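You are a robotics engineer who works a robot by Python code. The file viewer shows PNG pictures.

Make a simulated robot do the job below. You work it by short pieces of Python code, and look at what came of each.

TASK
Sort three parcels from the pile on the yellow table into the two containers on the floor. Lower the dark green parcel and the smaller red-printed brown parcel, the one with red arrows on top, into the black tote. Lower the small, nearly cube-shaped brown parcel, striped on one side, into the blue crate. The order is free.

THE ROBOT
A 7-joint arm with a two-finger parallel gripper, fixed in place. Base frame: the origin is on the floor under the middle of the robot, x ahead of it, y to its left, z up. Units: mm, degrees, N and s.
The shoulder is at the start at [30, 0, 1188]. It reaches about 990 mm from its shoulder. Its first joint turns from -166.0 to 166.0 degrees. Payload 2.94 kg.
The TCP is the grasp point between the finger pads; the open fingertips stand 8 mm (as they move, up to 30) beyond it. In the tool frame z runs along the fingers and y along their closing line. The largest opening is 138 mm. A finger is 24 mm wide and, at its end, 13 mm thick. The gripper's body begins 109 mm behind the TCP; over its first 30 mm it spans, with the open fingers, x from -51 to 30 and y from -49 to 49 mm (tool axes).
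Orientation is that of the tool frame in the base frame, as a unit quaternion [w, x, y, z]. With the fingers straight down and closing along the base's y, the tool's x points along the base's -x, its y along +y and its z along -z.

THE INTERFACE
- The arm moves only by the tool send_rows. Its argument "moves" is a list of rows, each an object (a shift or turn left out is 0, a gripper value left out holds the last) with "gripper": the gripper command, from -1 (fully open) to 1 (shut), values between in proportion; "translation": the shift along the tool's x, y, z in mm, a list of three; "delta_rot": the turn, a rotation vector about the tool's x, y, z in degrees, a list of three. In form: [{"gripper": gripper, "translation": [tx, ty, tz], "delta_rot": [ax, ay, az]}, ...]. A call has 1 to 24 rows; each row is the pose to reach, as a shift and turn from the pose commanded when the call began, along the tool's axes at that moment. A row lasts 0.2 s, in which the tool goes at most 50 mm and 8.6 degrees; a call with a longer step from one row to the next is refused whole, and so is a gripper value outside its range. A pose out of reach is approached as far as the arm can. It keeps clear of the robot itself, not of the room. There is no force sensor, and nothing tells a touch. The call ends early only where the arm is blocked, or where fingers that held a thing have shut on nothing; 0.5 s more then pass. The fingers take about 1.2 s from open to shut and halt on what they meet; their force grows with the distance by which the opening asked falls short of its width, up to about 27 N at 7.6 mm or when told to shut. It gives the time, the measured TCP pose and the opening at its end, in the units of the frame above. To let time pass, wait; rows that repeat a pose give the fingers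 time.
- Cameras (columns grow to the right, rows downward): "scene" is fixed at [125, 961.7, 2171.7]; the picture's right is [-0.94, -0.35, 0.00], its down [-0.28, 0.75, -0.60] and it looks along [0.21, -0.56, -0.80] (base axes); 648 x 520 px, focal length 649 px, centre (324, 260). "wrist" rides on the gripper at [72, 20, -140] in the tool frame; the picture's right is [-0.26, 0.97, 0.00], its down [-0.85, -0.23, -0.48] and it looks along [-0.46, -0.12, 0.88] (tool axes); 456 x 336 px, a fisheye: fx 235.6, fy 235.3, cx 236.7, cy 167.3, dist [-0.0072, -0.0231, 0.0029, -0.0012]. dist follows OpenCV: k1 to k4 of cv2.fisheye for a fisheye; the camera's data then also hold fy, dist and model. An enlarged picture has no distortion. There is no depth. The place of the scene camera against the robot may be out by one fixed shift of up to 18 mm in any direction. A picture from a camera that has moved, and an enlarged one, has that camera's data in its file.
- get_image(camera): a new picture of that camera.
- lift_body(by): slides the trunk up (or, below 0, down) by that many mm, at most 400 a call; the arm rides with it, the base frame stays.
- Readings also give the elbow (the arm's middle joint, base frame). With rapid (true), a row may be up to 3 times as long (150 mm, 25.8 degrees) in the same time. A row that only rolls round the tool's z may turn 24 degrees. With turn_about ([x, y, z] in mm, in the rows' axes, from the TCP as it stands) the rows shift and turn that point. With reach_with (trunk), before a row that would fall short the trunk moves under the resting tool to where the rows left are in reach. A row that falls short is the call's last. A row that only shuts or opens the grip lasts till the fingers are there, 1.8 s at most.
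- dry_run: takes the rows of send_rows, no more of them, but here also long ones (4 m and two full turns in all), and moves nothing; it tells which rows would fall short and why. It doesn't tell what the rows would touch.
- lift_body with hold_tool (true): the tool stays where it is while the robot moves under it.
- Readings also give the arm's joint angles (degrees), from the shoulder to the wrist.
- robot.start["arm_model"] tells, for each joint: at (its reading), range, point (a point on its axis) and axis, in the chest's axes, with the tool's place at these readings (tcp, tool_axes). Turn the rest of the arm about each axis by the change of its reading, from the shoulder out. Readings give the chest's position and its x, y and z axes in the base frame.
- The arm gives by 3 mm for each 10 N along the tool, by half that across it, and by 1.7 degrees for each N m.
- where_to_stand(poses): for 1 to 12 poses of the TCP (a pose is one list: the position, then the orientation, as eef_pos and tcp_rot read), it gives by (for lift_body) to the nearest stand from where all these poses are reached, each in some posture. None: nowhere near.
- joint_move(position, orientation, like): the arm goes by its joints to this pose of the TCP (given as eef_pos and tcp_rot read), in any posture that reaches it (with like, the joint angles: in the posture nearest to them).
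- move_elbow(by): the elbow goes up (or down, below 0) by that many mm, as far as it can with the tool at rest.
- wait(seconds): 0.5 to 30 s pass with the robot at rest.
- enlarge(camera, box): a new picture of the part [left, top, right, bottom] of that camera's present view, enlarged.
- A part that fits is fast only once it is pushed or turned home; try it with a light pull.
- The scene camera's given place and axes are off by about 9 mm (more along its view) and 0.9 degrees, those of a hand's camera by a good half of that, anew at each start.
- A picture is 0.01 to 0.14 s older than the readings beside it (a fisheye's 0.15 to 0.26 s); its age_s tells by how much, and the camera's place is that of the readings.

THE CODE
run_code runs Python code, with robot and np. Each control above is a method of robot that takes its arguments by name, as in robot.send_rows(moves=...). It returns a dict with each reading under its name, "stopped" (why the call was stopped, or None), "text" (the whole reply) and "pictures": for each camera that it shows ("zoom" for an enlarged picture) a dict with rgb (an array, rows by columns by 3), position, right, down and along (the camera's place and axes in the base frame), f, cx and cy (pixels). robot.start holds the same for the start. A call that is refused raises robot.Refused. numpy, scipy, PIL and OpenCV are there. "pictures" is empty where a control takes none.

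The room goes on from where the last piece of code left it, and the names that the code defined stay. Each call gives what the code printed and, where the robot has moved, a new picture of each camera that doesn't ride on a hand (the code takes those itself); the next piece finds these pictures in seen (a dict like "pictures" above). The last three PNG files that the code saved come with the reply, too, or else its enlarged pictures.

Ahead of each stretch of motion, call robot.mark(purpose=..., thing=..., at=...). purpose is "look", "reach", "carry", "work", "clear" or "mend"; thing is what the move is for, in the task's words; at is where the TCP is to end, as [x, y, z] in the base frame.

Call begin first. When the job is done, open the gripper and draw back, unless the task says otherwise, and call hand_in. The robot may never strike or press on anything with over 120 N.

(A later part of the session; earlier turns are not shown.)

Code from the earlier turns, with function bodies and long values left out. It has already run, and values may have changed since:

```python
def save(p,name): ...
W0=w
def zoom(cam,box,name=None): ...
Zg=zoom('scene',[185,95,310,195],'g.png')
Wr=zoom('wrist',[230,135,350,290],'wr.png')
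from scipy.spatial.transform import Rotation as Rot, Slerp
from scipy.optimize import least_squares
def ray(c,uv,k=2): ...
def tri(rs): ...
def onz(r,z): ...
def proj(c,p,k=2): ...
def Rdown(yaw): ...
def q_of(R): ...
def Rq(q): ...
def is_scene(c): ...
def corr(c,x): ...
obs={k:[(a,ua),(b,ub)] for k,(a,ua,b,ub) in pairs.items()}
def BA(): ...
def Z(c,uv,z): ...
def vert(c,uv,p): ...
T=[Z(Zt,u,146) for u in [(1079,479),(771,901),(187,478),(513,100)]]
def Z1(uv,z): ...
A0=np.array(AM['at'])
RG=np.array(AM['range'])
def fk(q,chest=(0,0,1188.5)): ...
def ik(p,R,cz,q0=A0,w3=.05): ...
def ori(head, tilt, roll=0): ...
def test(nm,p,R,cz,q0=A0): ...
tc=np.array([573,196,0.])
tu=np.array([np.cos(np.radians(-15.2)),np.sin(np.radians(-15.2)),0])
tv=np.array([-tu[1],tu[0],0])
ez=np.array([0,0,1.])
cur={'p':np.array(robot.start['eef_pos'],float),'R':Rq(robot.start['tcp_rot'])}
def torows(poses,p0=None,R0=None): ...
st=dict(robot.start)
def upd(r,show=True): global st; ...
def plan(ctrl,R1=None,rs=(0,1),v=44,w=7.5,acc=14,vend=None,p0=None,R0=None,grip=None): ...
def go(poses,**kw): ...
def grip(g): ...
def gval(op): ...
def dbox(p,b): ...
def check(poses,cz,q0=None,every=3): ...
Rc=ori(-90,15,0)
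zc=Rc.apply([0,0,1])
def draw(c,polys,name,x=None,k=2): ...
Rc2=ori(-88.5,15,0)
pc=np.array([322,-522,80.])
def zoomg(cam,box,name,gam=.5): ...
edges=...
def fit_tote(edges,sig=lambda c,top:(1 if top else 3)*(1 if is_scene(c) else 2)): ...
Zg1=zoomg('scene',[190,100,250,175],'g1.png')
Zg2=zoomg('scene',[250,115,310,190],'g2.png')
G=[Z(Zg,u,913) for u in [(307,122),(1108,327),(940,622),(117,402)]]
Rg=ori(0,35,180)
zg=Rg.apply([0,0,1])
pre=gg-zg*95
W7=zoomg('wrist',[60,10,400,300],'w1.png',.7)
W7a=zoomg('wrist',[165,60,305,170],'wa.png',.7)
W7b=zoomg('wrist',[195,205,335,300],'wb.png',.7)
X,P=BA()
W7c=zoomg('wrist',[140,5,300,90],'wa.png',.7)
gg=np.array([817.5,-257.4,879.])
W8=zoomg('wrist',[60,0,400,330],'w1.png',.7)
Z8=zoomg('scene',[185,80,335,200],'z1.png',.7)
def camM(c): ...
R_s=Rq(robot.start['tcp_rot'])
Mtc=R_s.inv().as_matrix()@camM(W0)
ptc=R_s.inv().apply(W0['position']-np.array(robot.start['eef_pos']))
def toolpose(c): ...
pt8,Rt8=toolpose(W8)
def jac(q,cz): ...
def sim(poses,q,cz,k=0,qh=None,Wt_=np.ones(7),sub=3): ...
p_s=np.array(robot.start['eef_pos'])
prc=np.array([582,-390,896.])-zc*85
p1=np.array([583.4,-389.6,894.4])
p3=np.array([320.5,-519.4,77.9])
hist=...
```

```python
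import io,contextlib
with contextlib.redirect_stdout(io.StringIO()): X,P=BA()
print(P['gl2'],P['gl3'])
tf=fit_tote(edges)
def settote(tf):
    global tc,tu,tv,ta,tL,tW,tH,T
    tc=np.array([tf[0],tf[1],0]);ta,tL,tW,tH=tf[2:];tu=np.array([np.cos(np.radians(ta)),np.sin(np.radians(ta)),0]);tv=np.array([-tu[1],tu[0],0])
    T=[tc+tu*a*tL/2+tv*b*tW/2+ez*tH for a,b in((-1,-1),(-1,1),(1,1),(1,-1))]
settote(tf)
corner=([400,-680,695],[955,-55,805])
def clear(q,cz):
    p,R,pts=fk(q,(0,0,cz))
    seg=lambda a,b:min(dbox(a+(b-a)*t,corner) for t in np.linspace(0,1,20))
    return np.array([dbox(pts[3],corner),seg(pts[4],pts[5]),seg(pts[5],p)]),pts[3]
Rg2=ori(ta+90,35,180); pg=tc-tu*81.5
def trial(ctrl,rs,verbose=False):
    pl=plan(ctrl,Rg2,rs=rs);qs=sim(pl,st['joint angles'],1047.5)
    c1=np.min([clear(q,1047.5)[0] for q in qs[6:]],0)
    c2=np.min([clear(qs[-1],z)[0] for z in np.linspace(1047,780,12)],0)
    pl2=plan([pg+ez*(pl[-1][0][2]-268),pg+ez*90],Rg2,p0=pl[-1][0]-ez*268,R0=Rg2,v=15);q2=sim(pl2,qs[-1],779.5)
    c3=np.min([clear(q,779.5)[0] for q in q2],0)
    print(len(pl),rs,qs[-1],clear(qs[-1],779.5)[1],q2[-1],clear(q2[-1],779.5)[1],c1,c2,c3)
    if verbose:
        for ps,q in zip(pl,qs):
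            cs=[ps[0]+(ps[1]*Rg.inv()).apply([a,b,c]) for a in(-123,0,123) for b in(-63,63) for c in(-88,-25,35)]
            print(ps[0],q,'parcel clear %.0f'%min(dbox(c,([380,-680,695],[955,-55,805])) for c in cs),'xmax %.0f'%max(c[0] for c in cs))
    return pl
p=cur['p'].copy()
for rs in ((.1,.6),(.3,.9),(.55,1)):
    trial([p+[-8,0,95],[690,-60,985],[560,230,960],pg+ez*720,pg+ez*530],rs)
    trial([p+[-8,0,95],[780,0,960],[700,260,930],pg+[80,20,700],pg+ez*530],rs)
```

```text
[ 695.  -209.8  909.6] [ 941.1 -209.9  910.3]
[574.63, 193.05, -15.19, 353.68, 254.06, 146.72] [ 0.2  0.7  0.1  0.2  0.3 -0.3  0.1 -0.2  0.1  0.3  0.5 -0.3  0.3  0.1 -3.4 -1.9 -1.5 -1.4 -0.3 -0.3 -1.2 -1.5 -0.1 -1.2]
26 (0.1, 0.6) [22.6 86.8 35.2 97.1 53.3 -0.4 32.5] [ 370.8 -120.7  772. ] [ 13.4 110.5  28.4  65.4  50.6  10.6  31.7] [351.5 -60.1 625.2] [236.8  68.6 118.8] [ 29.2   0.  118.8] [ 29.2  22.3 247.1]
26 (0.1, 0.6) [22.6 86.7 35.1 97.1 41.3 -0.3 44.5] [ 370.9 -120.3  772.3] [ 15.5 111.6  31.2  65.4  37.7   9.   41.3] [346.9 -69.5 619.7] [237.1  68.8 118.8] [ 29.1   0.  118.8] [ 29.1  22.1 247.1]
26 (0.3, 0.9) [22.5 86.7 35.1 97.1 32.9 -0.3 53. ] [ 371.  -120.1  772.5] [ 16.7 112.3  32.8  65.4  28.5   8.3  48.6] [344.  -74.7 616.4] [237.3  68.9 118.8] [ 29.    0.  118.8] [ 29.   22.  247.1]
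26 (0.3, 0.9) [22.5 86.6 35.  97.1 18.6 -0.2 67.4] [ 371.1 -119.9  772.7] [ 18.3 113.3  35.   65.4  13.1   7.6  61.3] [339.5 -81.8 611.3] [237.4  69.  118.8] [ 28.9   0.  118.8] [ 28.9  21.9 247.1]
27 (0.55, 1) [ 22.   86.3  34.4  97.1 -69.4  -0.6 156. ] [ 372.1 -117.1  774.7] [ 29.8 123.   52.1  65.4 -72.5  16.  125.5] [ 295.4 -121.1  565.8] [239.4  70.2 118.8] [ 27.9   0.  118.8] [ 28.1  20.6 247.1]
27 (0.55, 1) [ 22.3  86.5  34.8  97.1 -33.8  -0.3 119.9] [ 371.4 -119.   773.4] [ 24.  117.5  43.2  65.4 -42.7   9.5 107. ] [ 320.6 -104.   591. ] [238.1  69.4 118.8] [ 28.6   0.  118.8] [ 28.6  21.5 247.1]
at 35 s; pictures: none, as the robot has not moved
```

```python
def ik3(p,R,cz,j3,q0):
    q0=np.array(q0,float)
    def r(q):
        a,b,_=fk(q,(0,0,cz)); return np.r_[a-p,5*(b*R.inv()).as_rotvec(degrees=True),q[2]-j3]
    o=least_squares(r,q0,bounds=(RG[:,0],RG[:,1]));return o.x,np.linalg.norm(o.fun)
def pclear(p,R):
    cs=[p+(R*Rg.inv()).apply([a,b,c]) for a in(-123,0,123) for b in(-63,63) for c in(-88,-25,35)]
    return round(min(dbox(c,([380,-680,695],[955,-55,805])) for c in cs)),round(max(c[0] for c in cs))
for j3 in (0,-10,-20,-30):
    qh,e=ik3(pg+ez*528,Rg2,1047.5,j3,[-20,85,j3,95,110,45,10])
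    pl2=plan([pg+ez*90],Rg2,p0=pg+ez*260,R0=Rg2,v=15);q2=sim(pl2,qh,779.5)
    print(j3,qh,round(e,1),clear(qh,779.5),q2[-1],clear(q2[-1],779.5),np.min([clear(q,779.5)[0] for q in q2],0),np.min([clear(qh,z)[0] for z in np.linspace(1047,780,12)],0))
qh,e=ik3(pg+ez*528,Rg2,1047.5,-15,[-20,85,-15,95,110,45,10])
pl=plan([p+[-8,0,95],[790,0,975],[720,230,940]],ori(30,35,180),rs=(.15,1));qs=sim(pl,st['joint angles'],1047.5)
for ps,q in zip(pl,qs): print(ps[0],q,pclear(ps[0],ps[1]))
for t in np.linspace(0,1,11):
    q=qs[-1]+(qh-qs[-1])*t;a,b,_=fk(q,(0,0,1047.5));print(a,'tilt %.0f'%np.degrees(np.arccos((b*Rg.inv()).apply(ez)[2])),pclear(a,b),clear(q,1047.5))
print(robot.dry_run(moves=torows(pl))['text'])
```

```text
0 [ -8.5  77.   -0.   96.9 105.1  32.9  10.4] 0.0 (array([111.5, 115.1, 243.2]), array([384.5,  53.2, 827.1])) [ -9.2 105.2  -0.9  65.4 100.9  32.9  16.6] (array([122.1, 187.5, 400.2]), array([364.3,  53.7, 652.4])) [109.3 115.1 249.1] [111.6 115.1 118.8]
-10 [-17.5  77.8 -10.   96.9 109.4  41.5  14.8] 0.0 (array([160.4, 147.2, 243.2]), array([374.1, 102.3, 822.9])) [-15.6 105.7  -9.   65.4 108.4  39.   19.4] (array([154.1, 205.9, 400.2]), array([356.5,  85.7, 649.6])) [149.7 147.9 249.1] [160.4 118.8 118.8]
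-20 [-26.4  80.1 -20.   96.9 114.1  50.2  19.6] 0.0 (array([209.1, 175.4, 243.2]), array([357.8, 149.7, 809.6])) [-22.2 107.2 -17.5  65.4 115.8  45.2  23.1] (array([188.4, 227.8, 400.2]), array([343.5, 116.8, 642.1])) [187.7 177.1 249.1] [209.1 118.8 118.8]
-30 [-35.2  84.2 -30.   96.8 119.4  59.   25. ] 0.0 (array([257.5, 200. , 243.2]), array([335. , 194.2, 786.5])) [-28.8 109.7 -26.2  65.4 123.4  51.3  27.7] (array([223.7, 252. , 400.2]), array([325.1, 145.3, 629.3])) [223.7 202.4 249.1] [257.5 118.8 118.8]
[ 815.3 -257.6  887.9] [ 15.4  63.6 -18.2  44.9  39.9  44.2 138.9] (0, 938)
[ 813.4 -254.6  908.2] [ 14.9  61.7 -18.8  45.3  39.4  45.6 139.8] (15, 936)
[ 809.8 -239.9  938.2] [ 13.1  58.1 -19.8  47.5  38.6  46.8 141.4] (45, 933)
[ 805.4 -205.8  962.8] [  9.5  53.5 -20.5  52.4  37.6  46.3 142.7] (70, 929)
[ 801.6 -164.5  973.3] [  5.8  50.  -20.4  57.3  36.9  44.8 142.8] (80, 928)
[ 798.4 -121.9  975.3] [  2.4  47.6 -19.8  61.4  36.4  43.1 142.4] (82, 927)
[793.8 -79.3 974.1] [ -0.8  45.6 -18.9  65.1  36.1  41.3 141.6] (81, 925)
[787.1 -37.  971.6] [ -3.6  43.8 -17.8  68.5  35.8  39.6 140.6] (79, 920)
[779.1   5.  968.2] [ -6.4  42.3 -16.5  71.5  35.5  38.  139.5] (75, 914)
[769.9  46.7 964.1] [ -9.   41.1 -15.2  74.1  35.3  36.4 138.6] (71, 907)
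[759.8  88.1 959.5] [-11.7  40.2 -14.   76.2  35.   34.9 138.1] (77, 897)
[749.1 129.2 954.3] [-14.6  39.6 -13.1  78.   34.6  33.5 138.1] (97, 887)
[737.7 170.1 948.8] [-17.8  39.4 -12.4  79.2  34.1  32.  138.8] (126, 876)
[728.2 202.7 944.1] [-20.7  39.5 -12.3  80.   33.6  30.9 140.1] (152, 866)
[722.2 222.6 941.1] [-22.6  39.6 -12.4  80.2  33.2  30.2 141.2] (169, 860)
[720. 230. 940.] [-23.4  39.7 -12.5  80.3  33.   29.9 141.7] (175, 858)
[720. 230. 940.] tilt 0 (175, 858) (array([536.8, 413.4, 315.4]), array([ 267.6,   94.6, 1303.2]))
[698.2 237.  882.9] tilt 4 (167, 837) (array([518.1, 371.3, 300.7]), array([ 283.3,  100.5, 1285.2]))
[674.5 243.  830.5] tilt 7 (166, 811) (array([498.9, 330.3, 285.2]), array([ 297.9,  105.9, 1266.1]))
[649.9 247.7 782.5] tilt 9 (166, 782) (array([479.4, 290.9, 266.3]), array([ 311.3,  110.6, 1246. ]))
[625.3 250.9 738.5] tilt 10 (169, 753) (array([459.5, 253.8, 243.8]), array([ 323.4,  114.7, 1225. ]))
[601.2 252.1 698. ] tilt 10 (170, 723) (array([439.2, 219.6, 217.9]), array([ 334.2,  118.3, 1203.2]))
[578.2 251.  660.4] tilt 9 (168, 694) (array([418.7, 189.4, 189.4]), array([ 343.6,  121.1, 1180.7]))
[556.3 247.2 625. ] tilt 8 (168, 667) (array([398. , 164.3, 164.3]), array([ 351.6,  123.4, 1157.5]))
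[535.5 240.1 591.4] tilt 6 (173, 640) (array([377.2, 145.6, 145.6]), array([ 358.2,  125. , 1133.8]))
[515.5 229.3 559.1] tilt 3 (181, 615) (array([356.3, 132.4, 132.4]), array([ 363.2,  126. , 1109.8]))
[496.  214.4 528. ] tilt 0 (188, 589) (array([335.6, 118.8, 118.8]), array([ 366.7,  126.3, 1085.4]))
every row is in reach
at 35 s; pictures: scene
```

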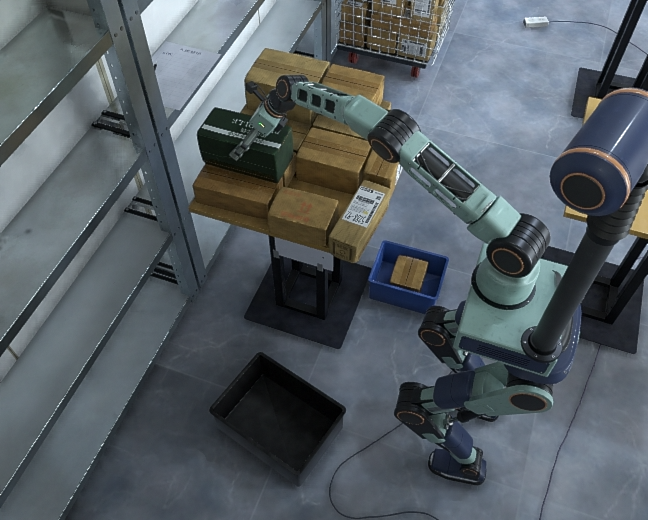

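```python
robot.mark(purpose='carry',thing='dark green parcel into the black tote',at=(pg+ez*91).tolist())
go(pl)
W9=zoomg('wrist',[60,0,400,330],'w1.png',.7); draw(W9,[T],'w1.png')
Z9=zoomg('scene',[100,130,400,400],'z1.png',.7)
```

```text
time_s: 39.2
eef_pos: [717.3, 230.9, 943.0]
tcp_rot: [-0.082, 0.921, 0.247, 0.291]
opening: 121.9
joint angles: [-22.4, 38.9, -11.0, 81.0, 32.1, 29.7, 142.2]
elbow: [264.6, 88.8, 1307.1]
joints allow a turn about the tool's z of: [40.0, -360.0]
trunk travel left (down, up): [-268.0, 186.0]
chest position: [0.9, -0.7, 1048.0]
chest axes: [[1.0, 0.0, -0.0006], [0.0, 1.0, -0.0002], [0.0006, 0.0002, 1.0]]
at 39 s; pictures: scene, w1.png, z1.png
```

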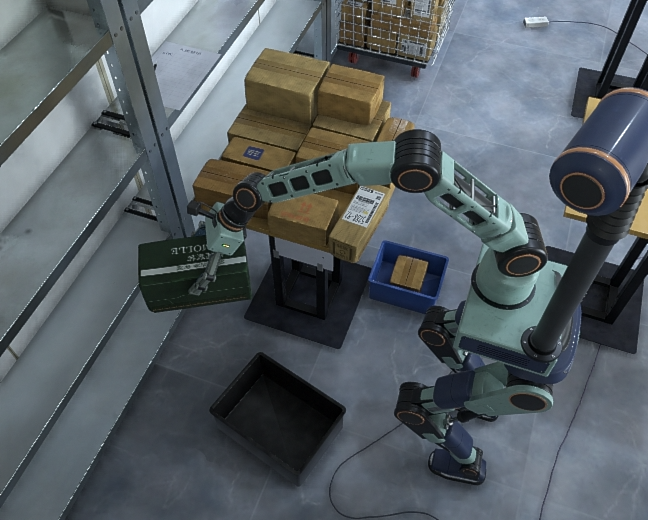

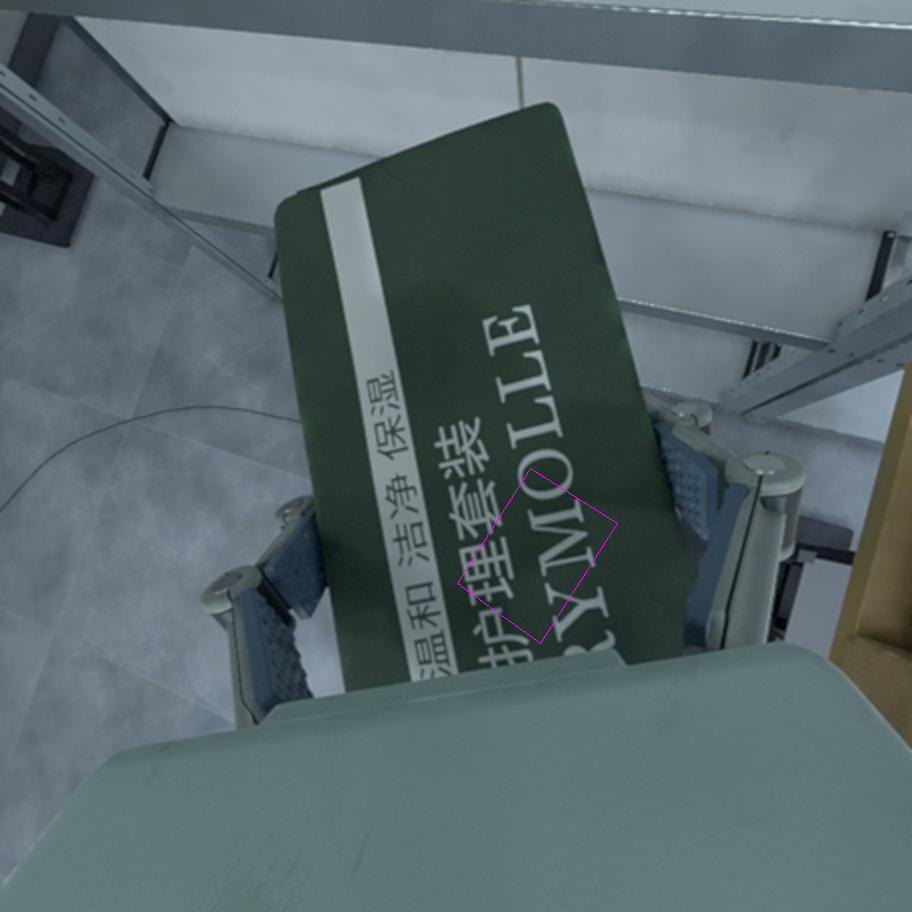

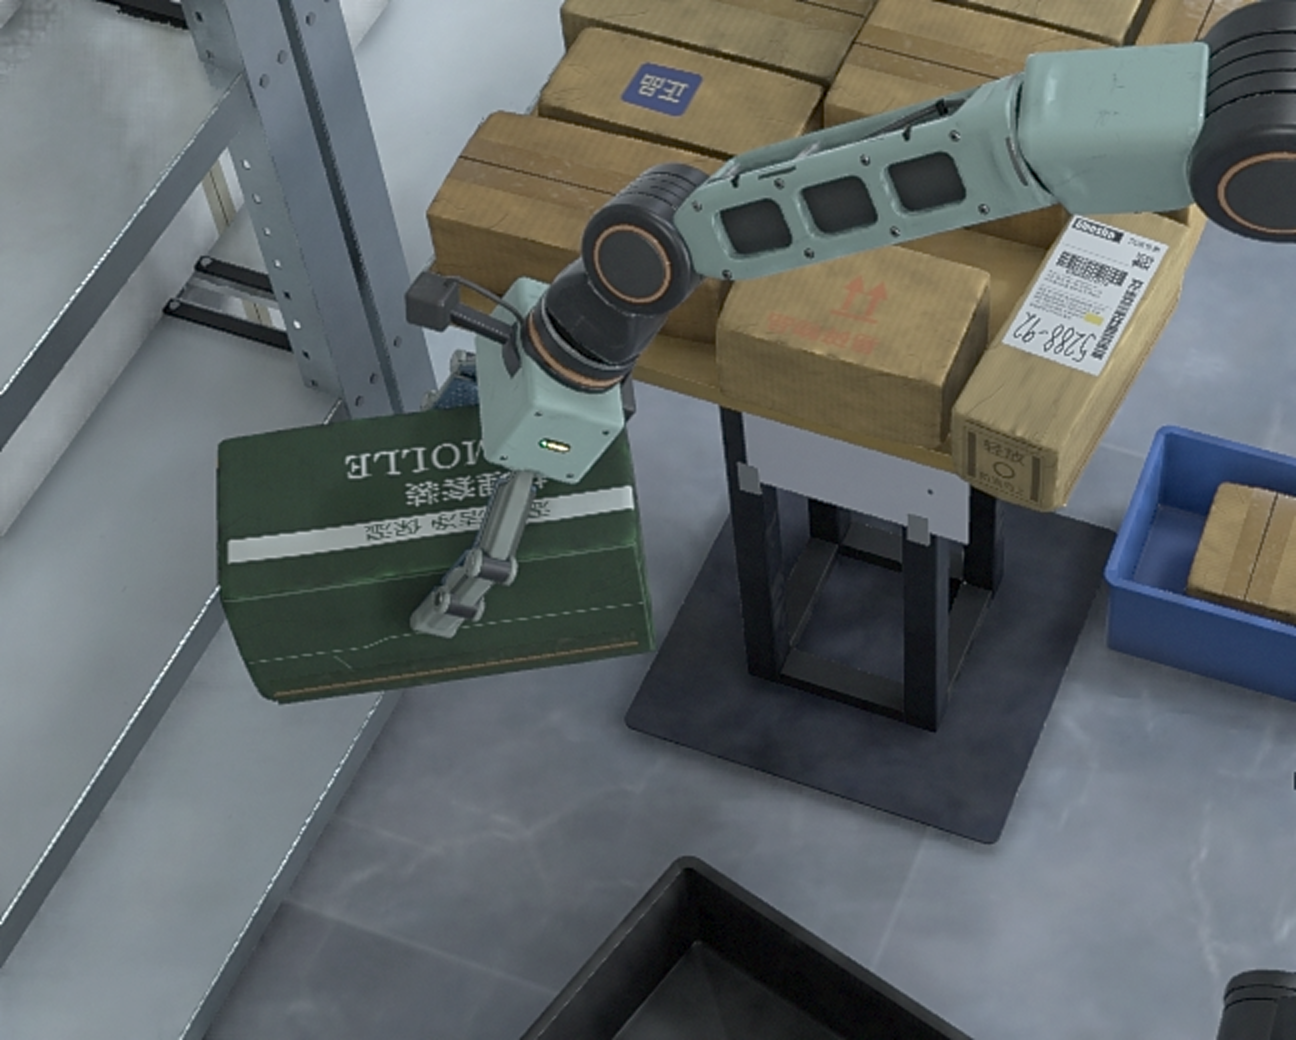

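```python
Rg2=Rot.from_euler('z',ta+90,degrees=True)*Rt8
ph=pg-tv*2.5+ez*528
qh,e=ik3(ph,Rg2,1047.5,-15,qh);print(qh,e)
upd(robot.joint_move(position=ph.tolist(),orientation=q_of(Rg2),like=[float(v) for v in qh]))
print([clear(np.array(st['joint angles']),z)[0] for z in (1047,950,860,780)])
W10=zoomg('wrist',[60,0,400,330],'w1.png',.6); draw(W10,[T],'w1.png')
Z10=zoomg('scene',[185,290,435,490],'z1.png',.7)
```

```text
[-21.8  78.6 -15.   97.1 111.7  45.7  16.5] 3.5035120889396293e-13
time_s: 42.6
eef_pos: [494.3, 210.8, 530.0]
tcp_rot: [-0.178, 0.758, 0.581, 0.238]
opening: 121.9
joint angles: [-22.7, 78.3, -15.8, 97.9, 112.5, 46.3, 16.6]
elbow: [362.6, 131.0, 1086.7]
trunk travel left (down, up): [-268.0, 186.0]
chest position: [-0.2, 0.7, 1046.6]
chest axes: [[1.0, 0.0, -0.0005], [0.0, 1.0, -0.0002], [0.0005, 0.0002, 1.0]]
[array([339.8, 117.8, 117.8]), array([264.5, 123.5, 123.9]), array([211.3, 144.1, 174.1]), array([189. , 162.4, 239.2])]
at 43 s; pictures: scene, w1.png, z1.png
```

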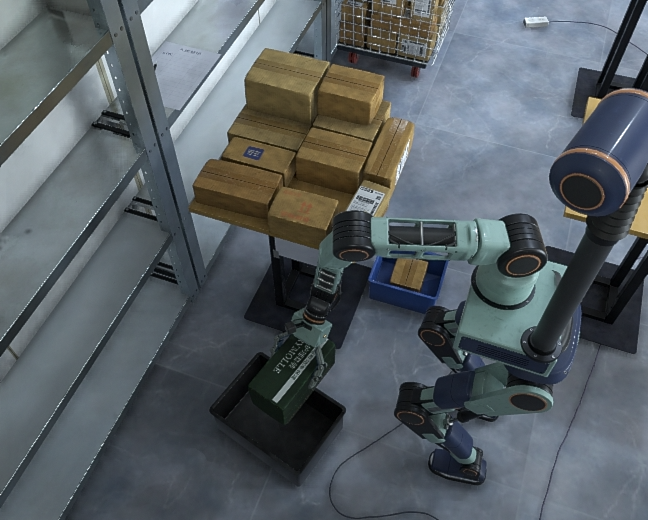

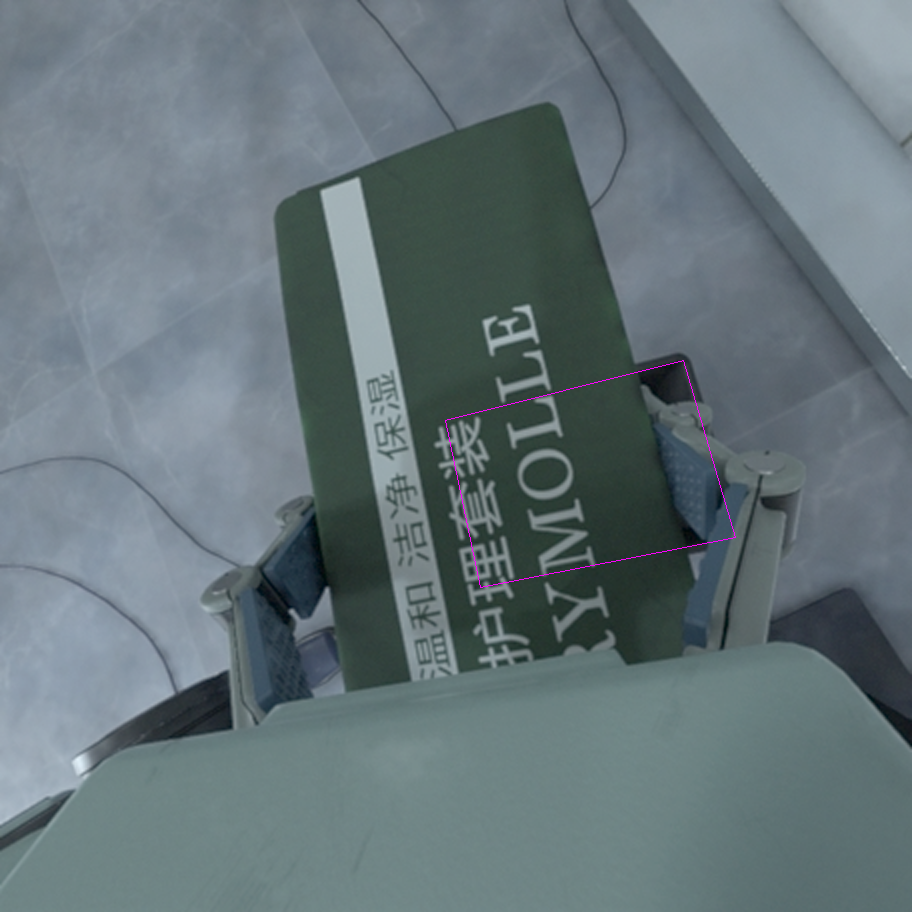

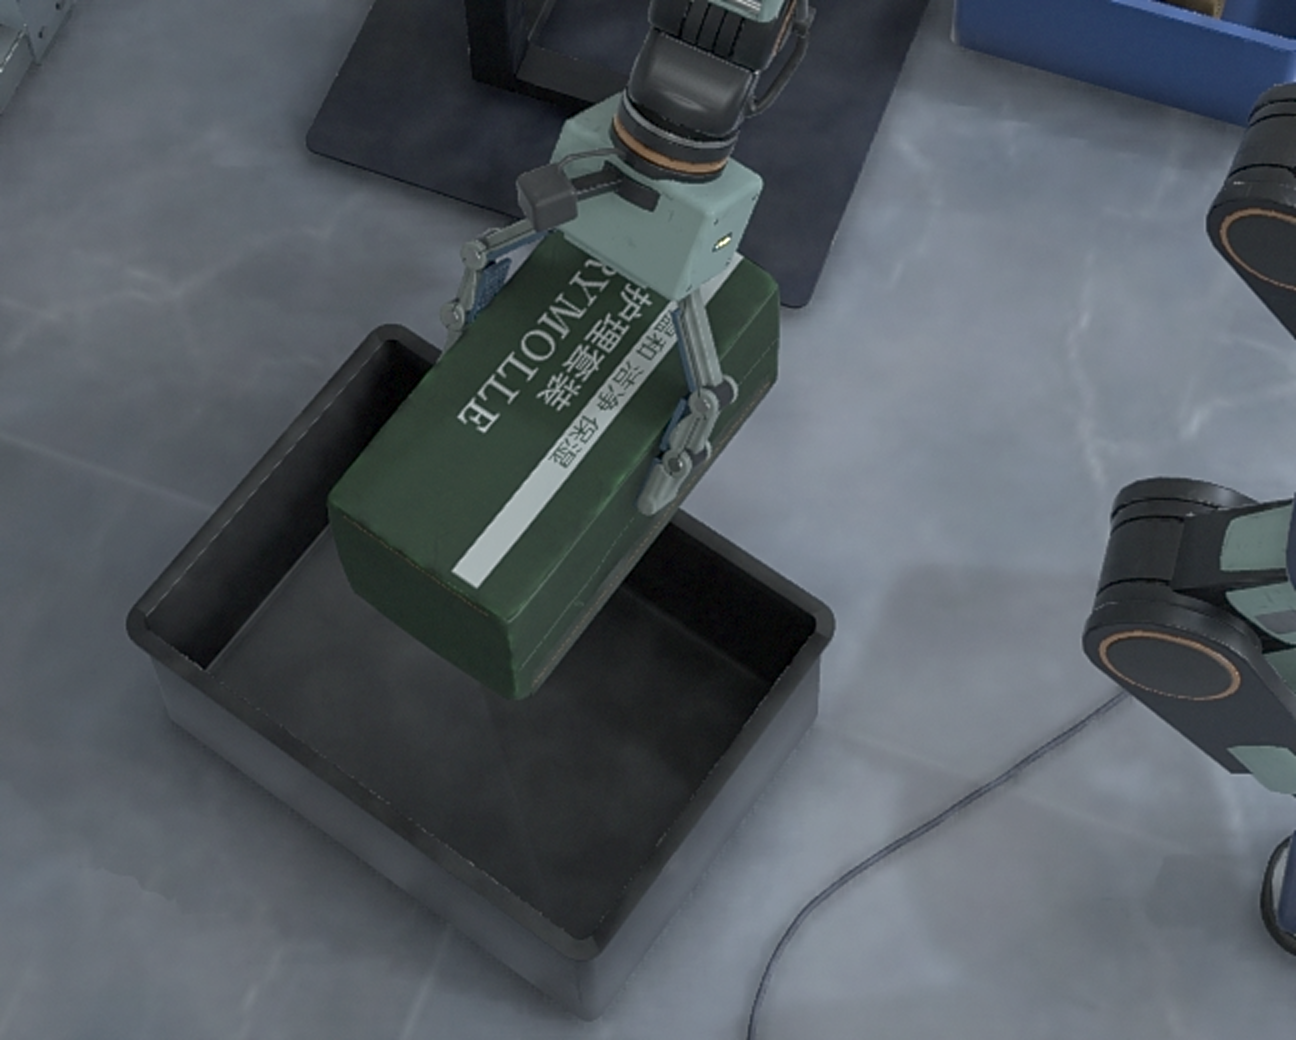

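```python
W10a=zoomg('wrist',[310,80,390,150],'w0.png',.6)
upd(robot.lift_body(by=-268))
def gpts(c,pts):
    p,R=toolpose(c); return [p+(R*Rt8.inv()).apply(np.array(x)-pt8) for x in pts]
Gb=lambda z:[[695,-319.6,z],[941,-319.6,z],[941,-195,z],[695,-195,z]]
W11=zoomg('wrist',[290,0,456,290],'w1.png',.6); draw(W11,[T],'w1.png')
Z11=zoomg('scene',[200,340,375,480],'z1.png',.6); draw(Z11,[gpts(W11,Gb(914)),gpts(W11,Gb(793))]+[gpts(W11,[P[k]]) for k in('g1','g2','g3','g4','gE1','gE2')],'z1.png')
print([(round((x-tc)@tu,1),round((x-tc)@tv,1),round(x[2],1)) for x in gpts(W11,Gb(793))],tL/2,tW/2)
```

```text
time_s: 46.6
eef_pos: [495.8, 212.1, 262.1]
tcp_rot: [-0.178, 0.758, 0.581, 0.238]
opening: 121.9
joint angles: [-22.6, 78.4, -15.7, 97.7, 112.4, 46.1, 16.7]
elbow: [365.7, 128.2, 820.1]
trunk travel left (down, up): [0.0, 454.0]
chest position: [0.6, -1.2, 779.2]
chest axes: [[1.0, 0.0, -0.0005], [0.0, 1.0, -0.0002], [0.0005, 0.0002, 1.0]]
[(np.float64(-17.8), np.float64(-123.5), np.float64(175.2)), (np.float64(-17.1), np.float64(122.5), np.float64(173.7)), (np.float64(-141.7), np.float64(122.9), np.float64(173.1)), (np.float64(-142.4), np.float64(-123.1), np.float64(174.7))] 176.83811372011317 127.029137652432
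at 47 s; pictures: scene, w0.png, w1.png, z1.png
```

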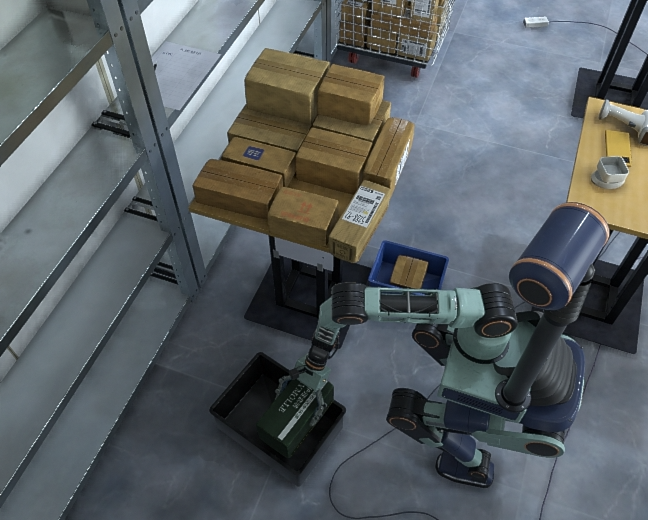

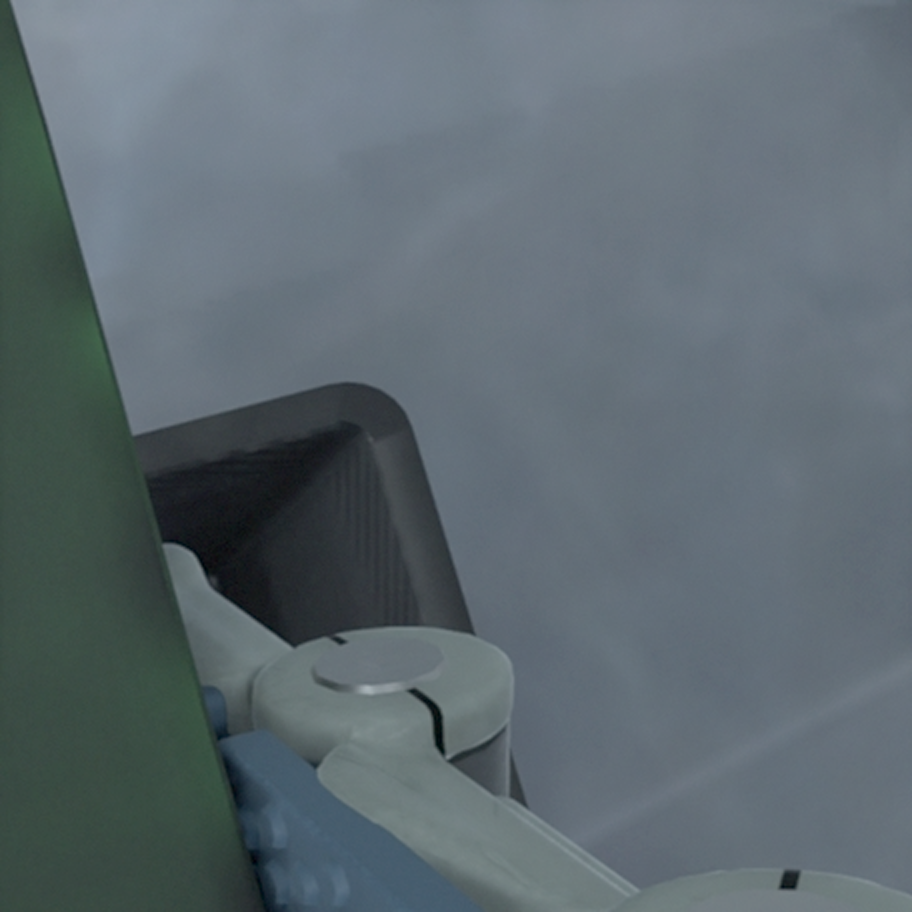

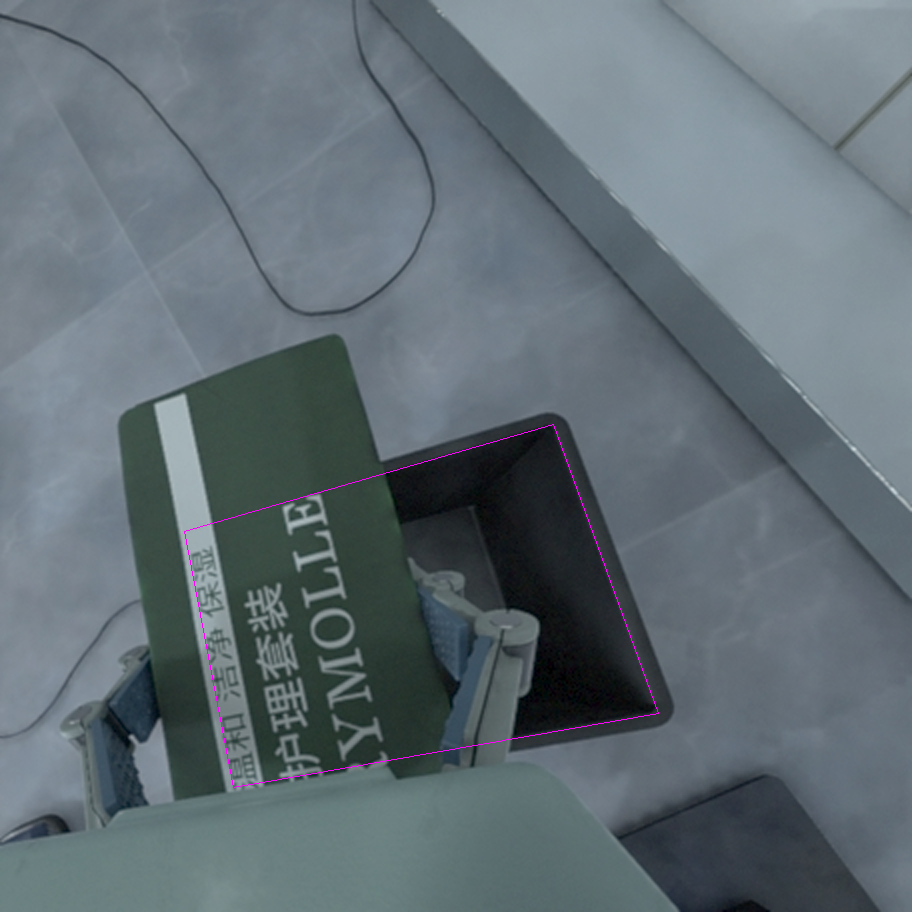

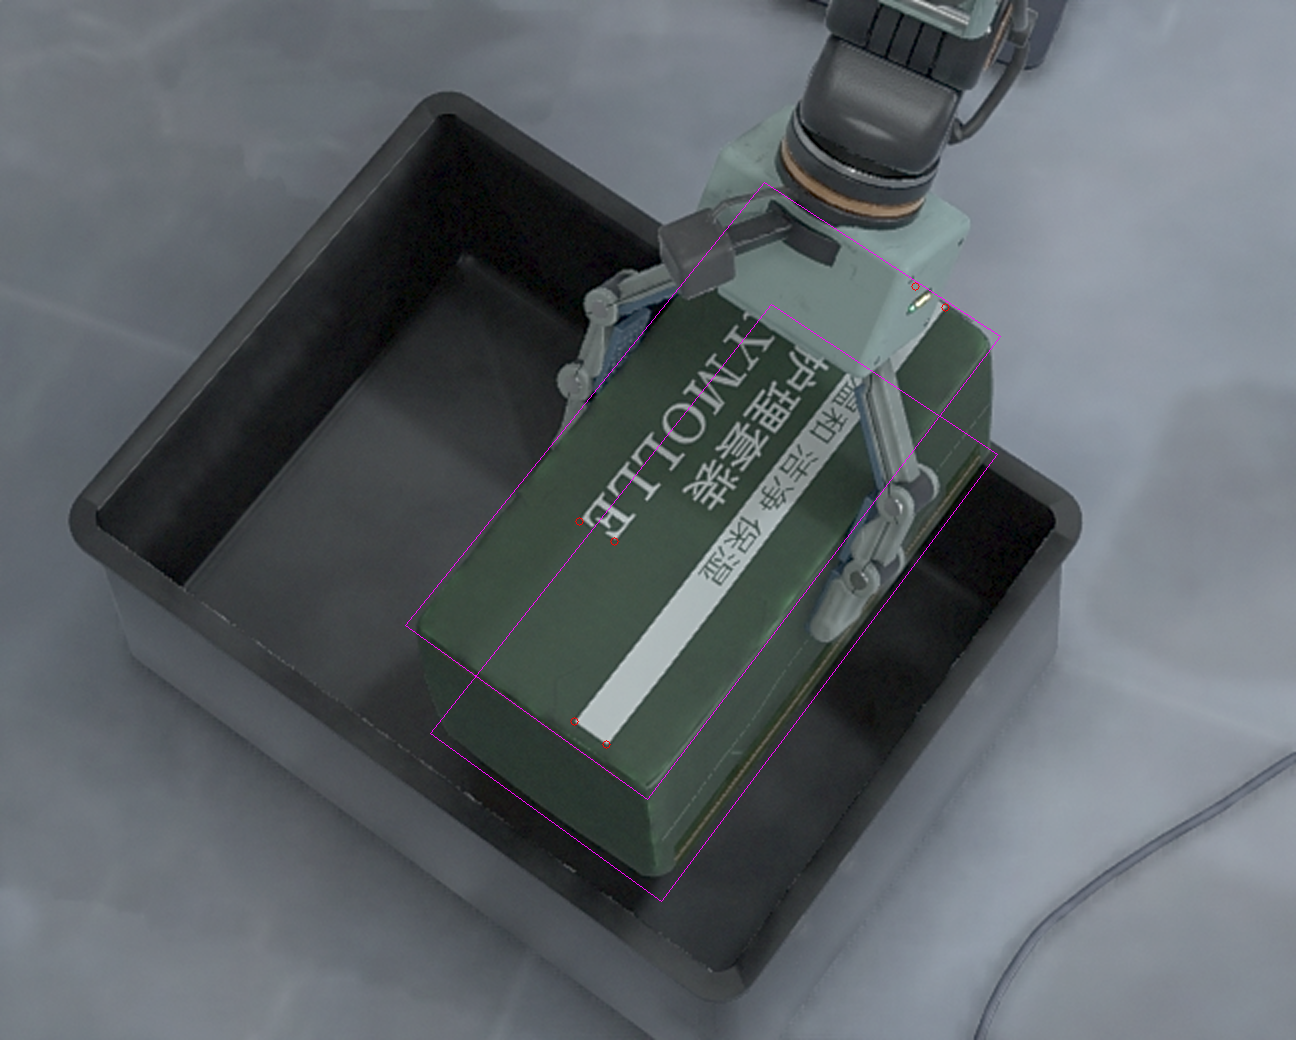

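```python
W11a=zoomg('wrist',[320,60,420,140],'wa.png',.5); draw(W11a,[T],'wa.png')
W11b=zoomg('wrist',[380,185,452,255],'wb.png',.5); draw(W11b,[T],'wb.png')
print(W11a['f'],W11b['f'])
```

```text
595.8 572.3
at 47 s; pictures: wa.png, wb.png
```

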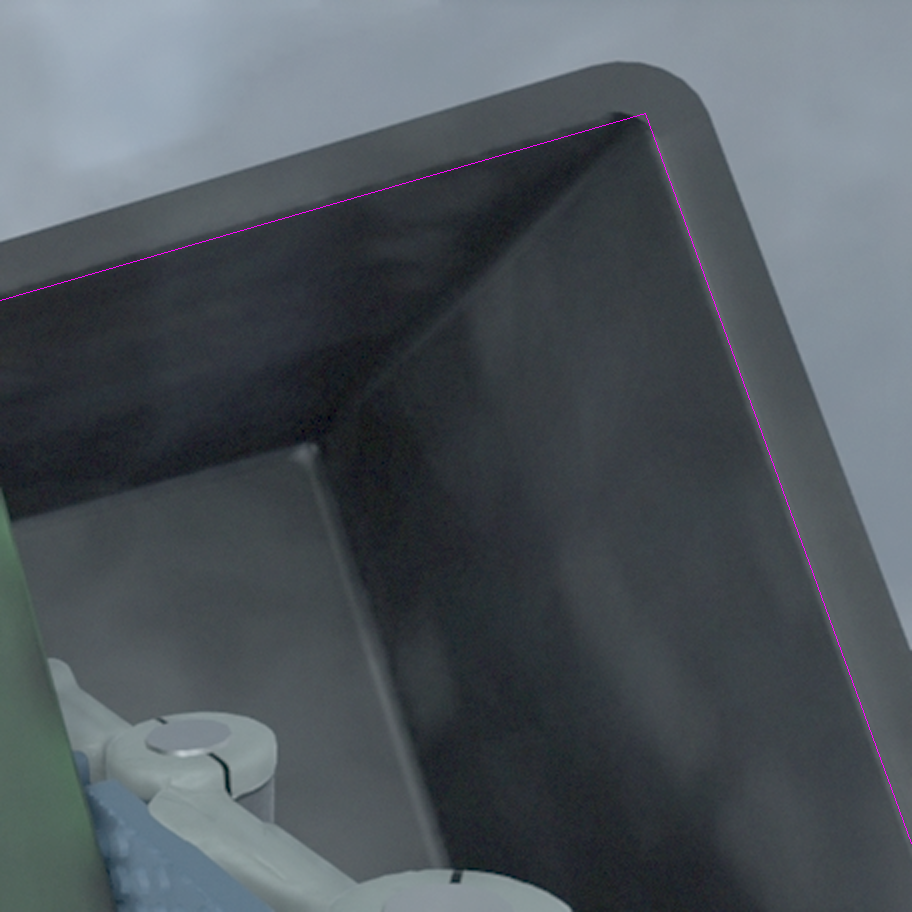

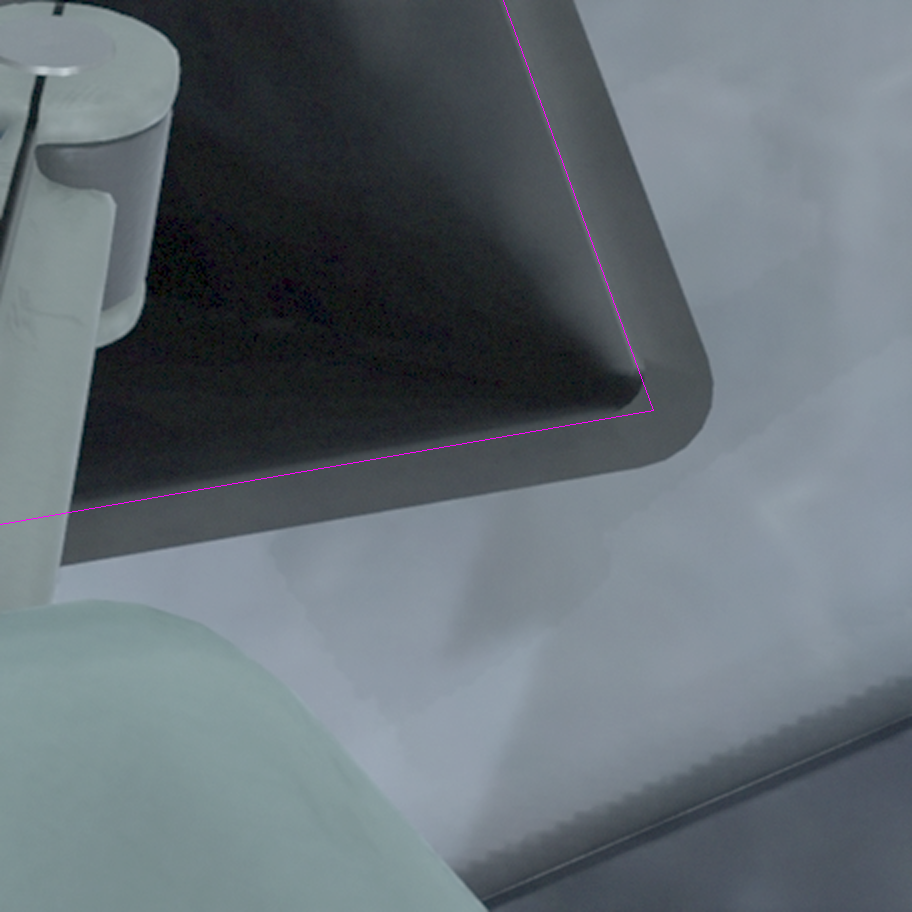

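```python
tf[:2]+=tv[:2]*1.4; settote(tf)
def uvz(x): return (round(float((x-tc)@tu),1),round(float((x-tc)@tv),1),round(float(x[2]),1))
p=cur['p'].copy(); d=tv*1.5-tu*2.5
pl=plan([p+d-ez*12,p+d-ez*57],v=14,acc=6,vend=4)
print(robot.dry_run(moves=torows(pl+[(p+d-ez*172,cur['R'])]))['text'])
go(pl)
W12=zoomg('wrist',[60,0,400,330],'w1.png',.6); draw(W12,[T,gpts(W12,G)],'w1.png')
Z12=zoomg('scene',[200,340,375,480],'z1.png',.6); draw(Z12,[T]+[gpts(W12,[P[k]]) for k in('g1','g2','g3','g4','gE1','gE2')],'z1.png')
print([uvz(x) for x in gpts(W12,Gb(793))],[uvz(x) for x in gpts(W12,Gb(914))])
```

```text
every row is in reach
time_s: 49.1
eef_pos: [492.9, 213.8, 203.8]
tcp_rot: [-0.181, 0.757, 0.581, 0.238]
opening: 121.9
joint angles: [-21.1, 87.1, -13.8, 89.4, 114.3, 44.9, 15.2]
elbow: [366.7, 122.8, 763.8]
joints allow a turn about the tool's z of: [250.0, -220.0]
trunk travel left (down, up): [0.0, 454.0]
chest position: [0.5, -1.2, 779.2]
chest axes: [[1.0, 0.0, -0.0005], [0.0, 1.0, -0.0002], [0.0005, 0.0002, 1.0]]
[(-20.0, -123.7, 115.4), (-20.0, 122.3, 114.4), (-144.6, 122.3, 114.1), (-144.6, -123.7, 115.2)] [(-20.2, -123.2, 236.4), (-20.2, 122.8, 235.4), (-144.8, 122.8, 235.1), (-144.8, -123.2, 236.2)]
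at 49 s; pictures: scene, w1.png, z1.png
```

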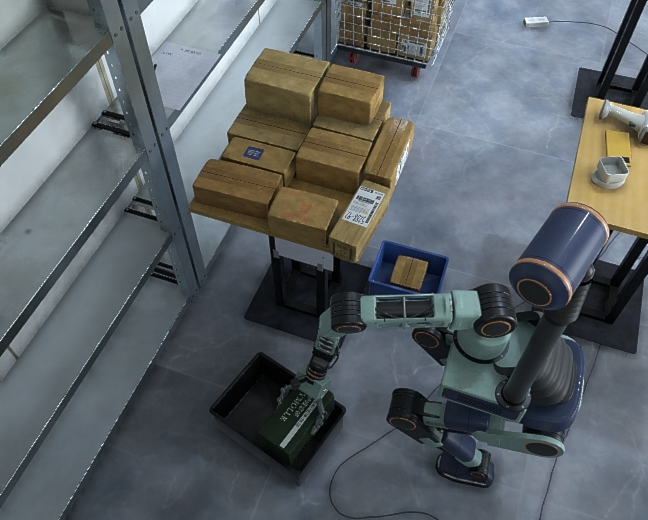

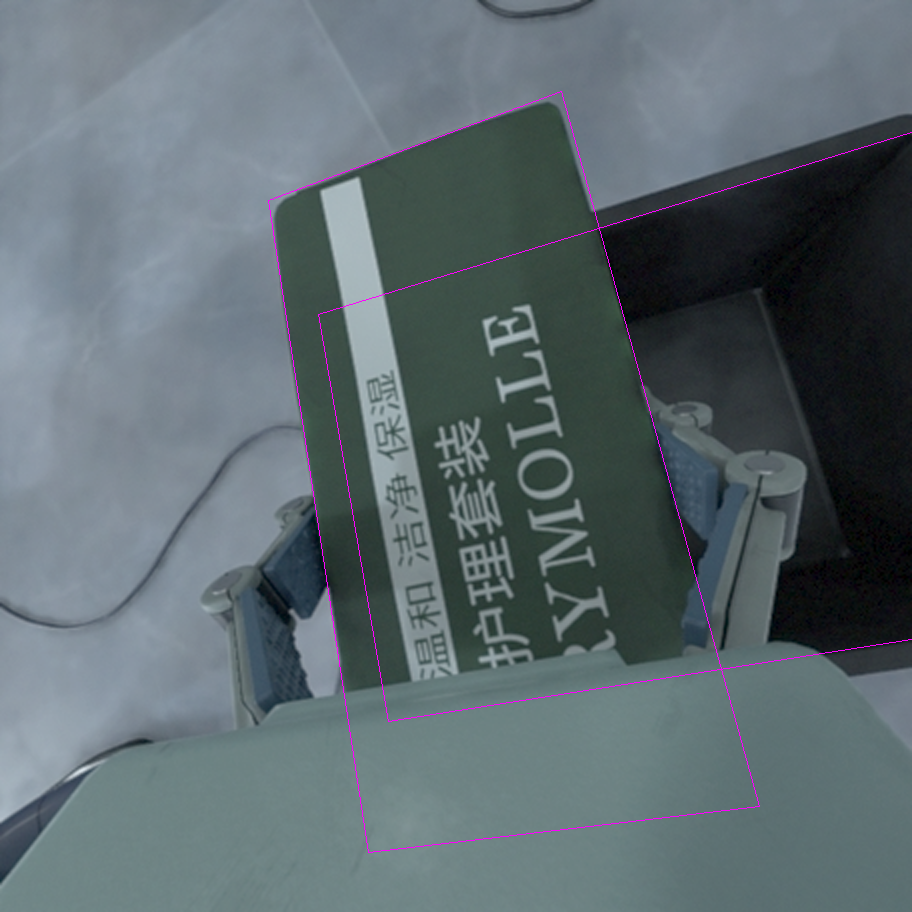

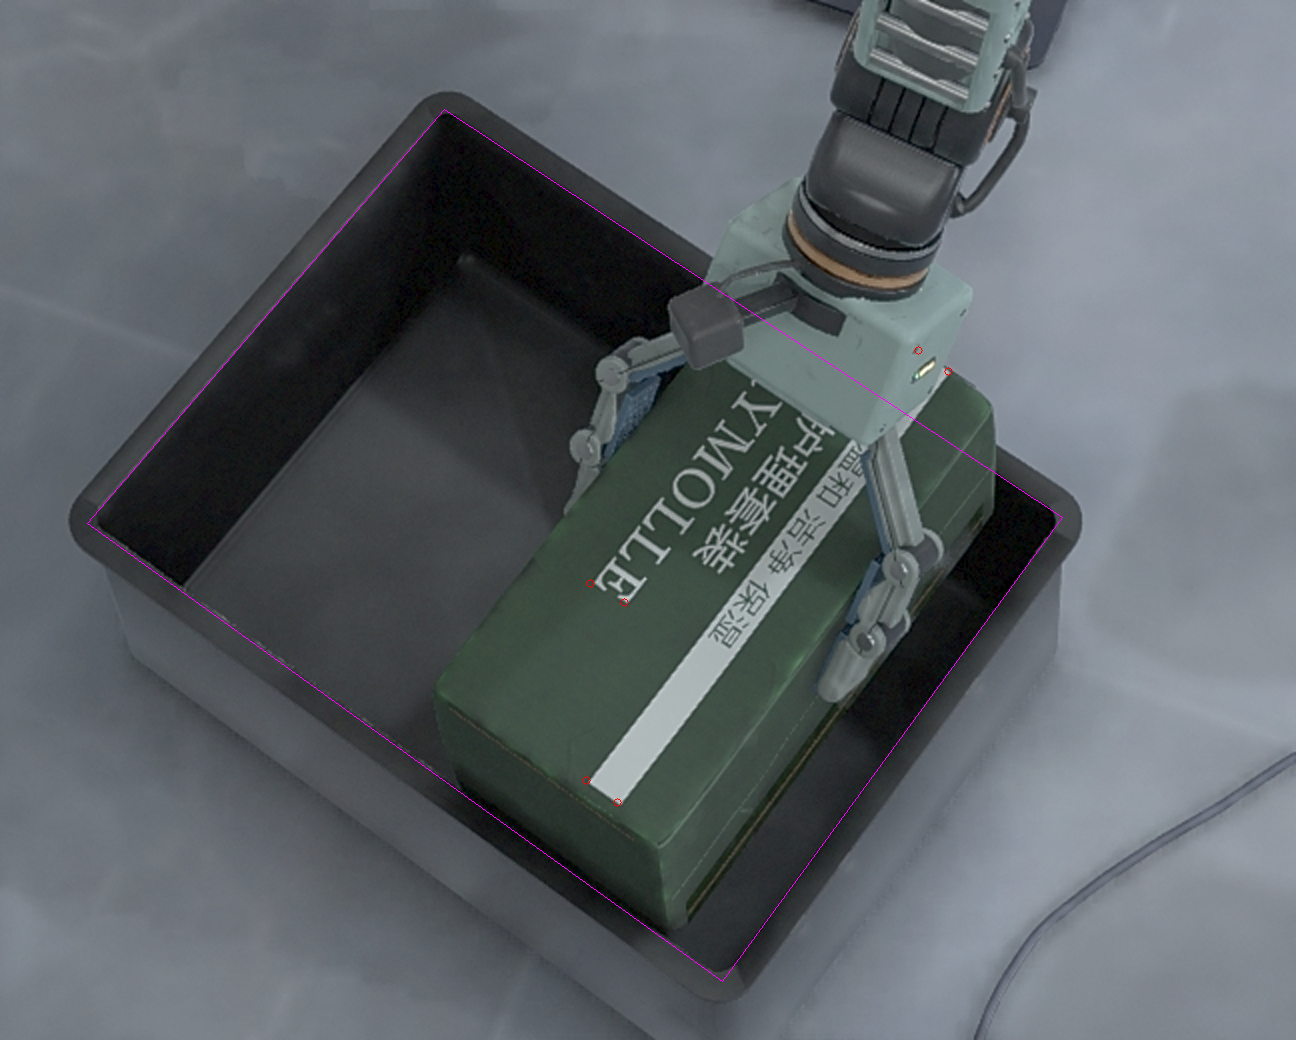

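```python
p=cur['p'].copy()
pl=plan([p+tv*.5+tu*.5-ez*111.5],v=20,acc=7,vend=4)
go(pl)
W13=zoomg('wrist',[60,0,400,330],'w1.png',.6); draw(W13,[T,gpts(W13,G)],'w1.png')
Z13=zoomg('scene',[200,340,375,480],'z1.png',.6); draw(Z13,[T]+[gpts(W13,[P[k]]) for k in('g1','g2','g3','g4','gE1','gE2')],'z1.png')
print([uvz(x) for x in gpts(W13,Gb(793))],[uvz(x) for x in gpts(W13,Gb(914))])
```

```text
time_s: 51.4
eef_pos: [494.0, 213.4, 92.3]
tcp_rot: [-0.181, 0.757, 0.581, 0.238]
opening: 121.9
joint angles: [-19.2, 105.6, -13.2, 66.8, 113.1, 42.0, 19.9]
elbow: [351.5, 102.2, 650.4]
joints allow a turn about the tool's z of: [150.0, -210.0]
trunk travel left (down, up): [0.0, 454.0]
chest position: [0.5, -0.3, 780.2]
chest axes: [[1.0, 0.0, -0.0006], [0.0, 1.0, -0.0002], [0.0006, 0.0002, 1.0]]
[(-20.0, -122.7, 4.9), (-19.7, 123.3, 3.4), (-144.3, 123.4, 2.9), (-144.6, -122.6, 4.4)] [(-20.4, -122.0, 125.9), (-20.2, 124.0, 124.4), (-144.8, 124.1, 123.9), (-145.0, -121.8, 125.4)]
at 51 s; pictures: scene, w1.png, z1.png
```

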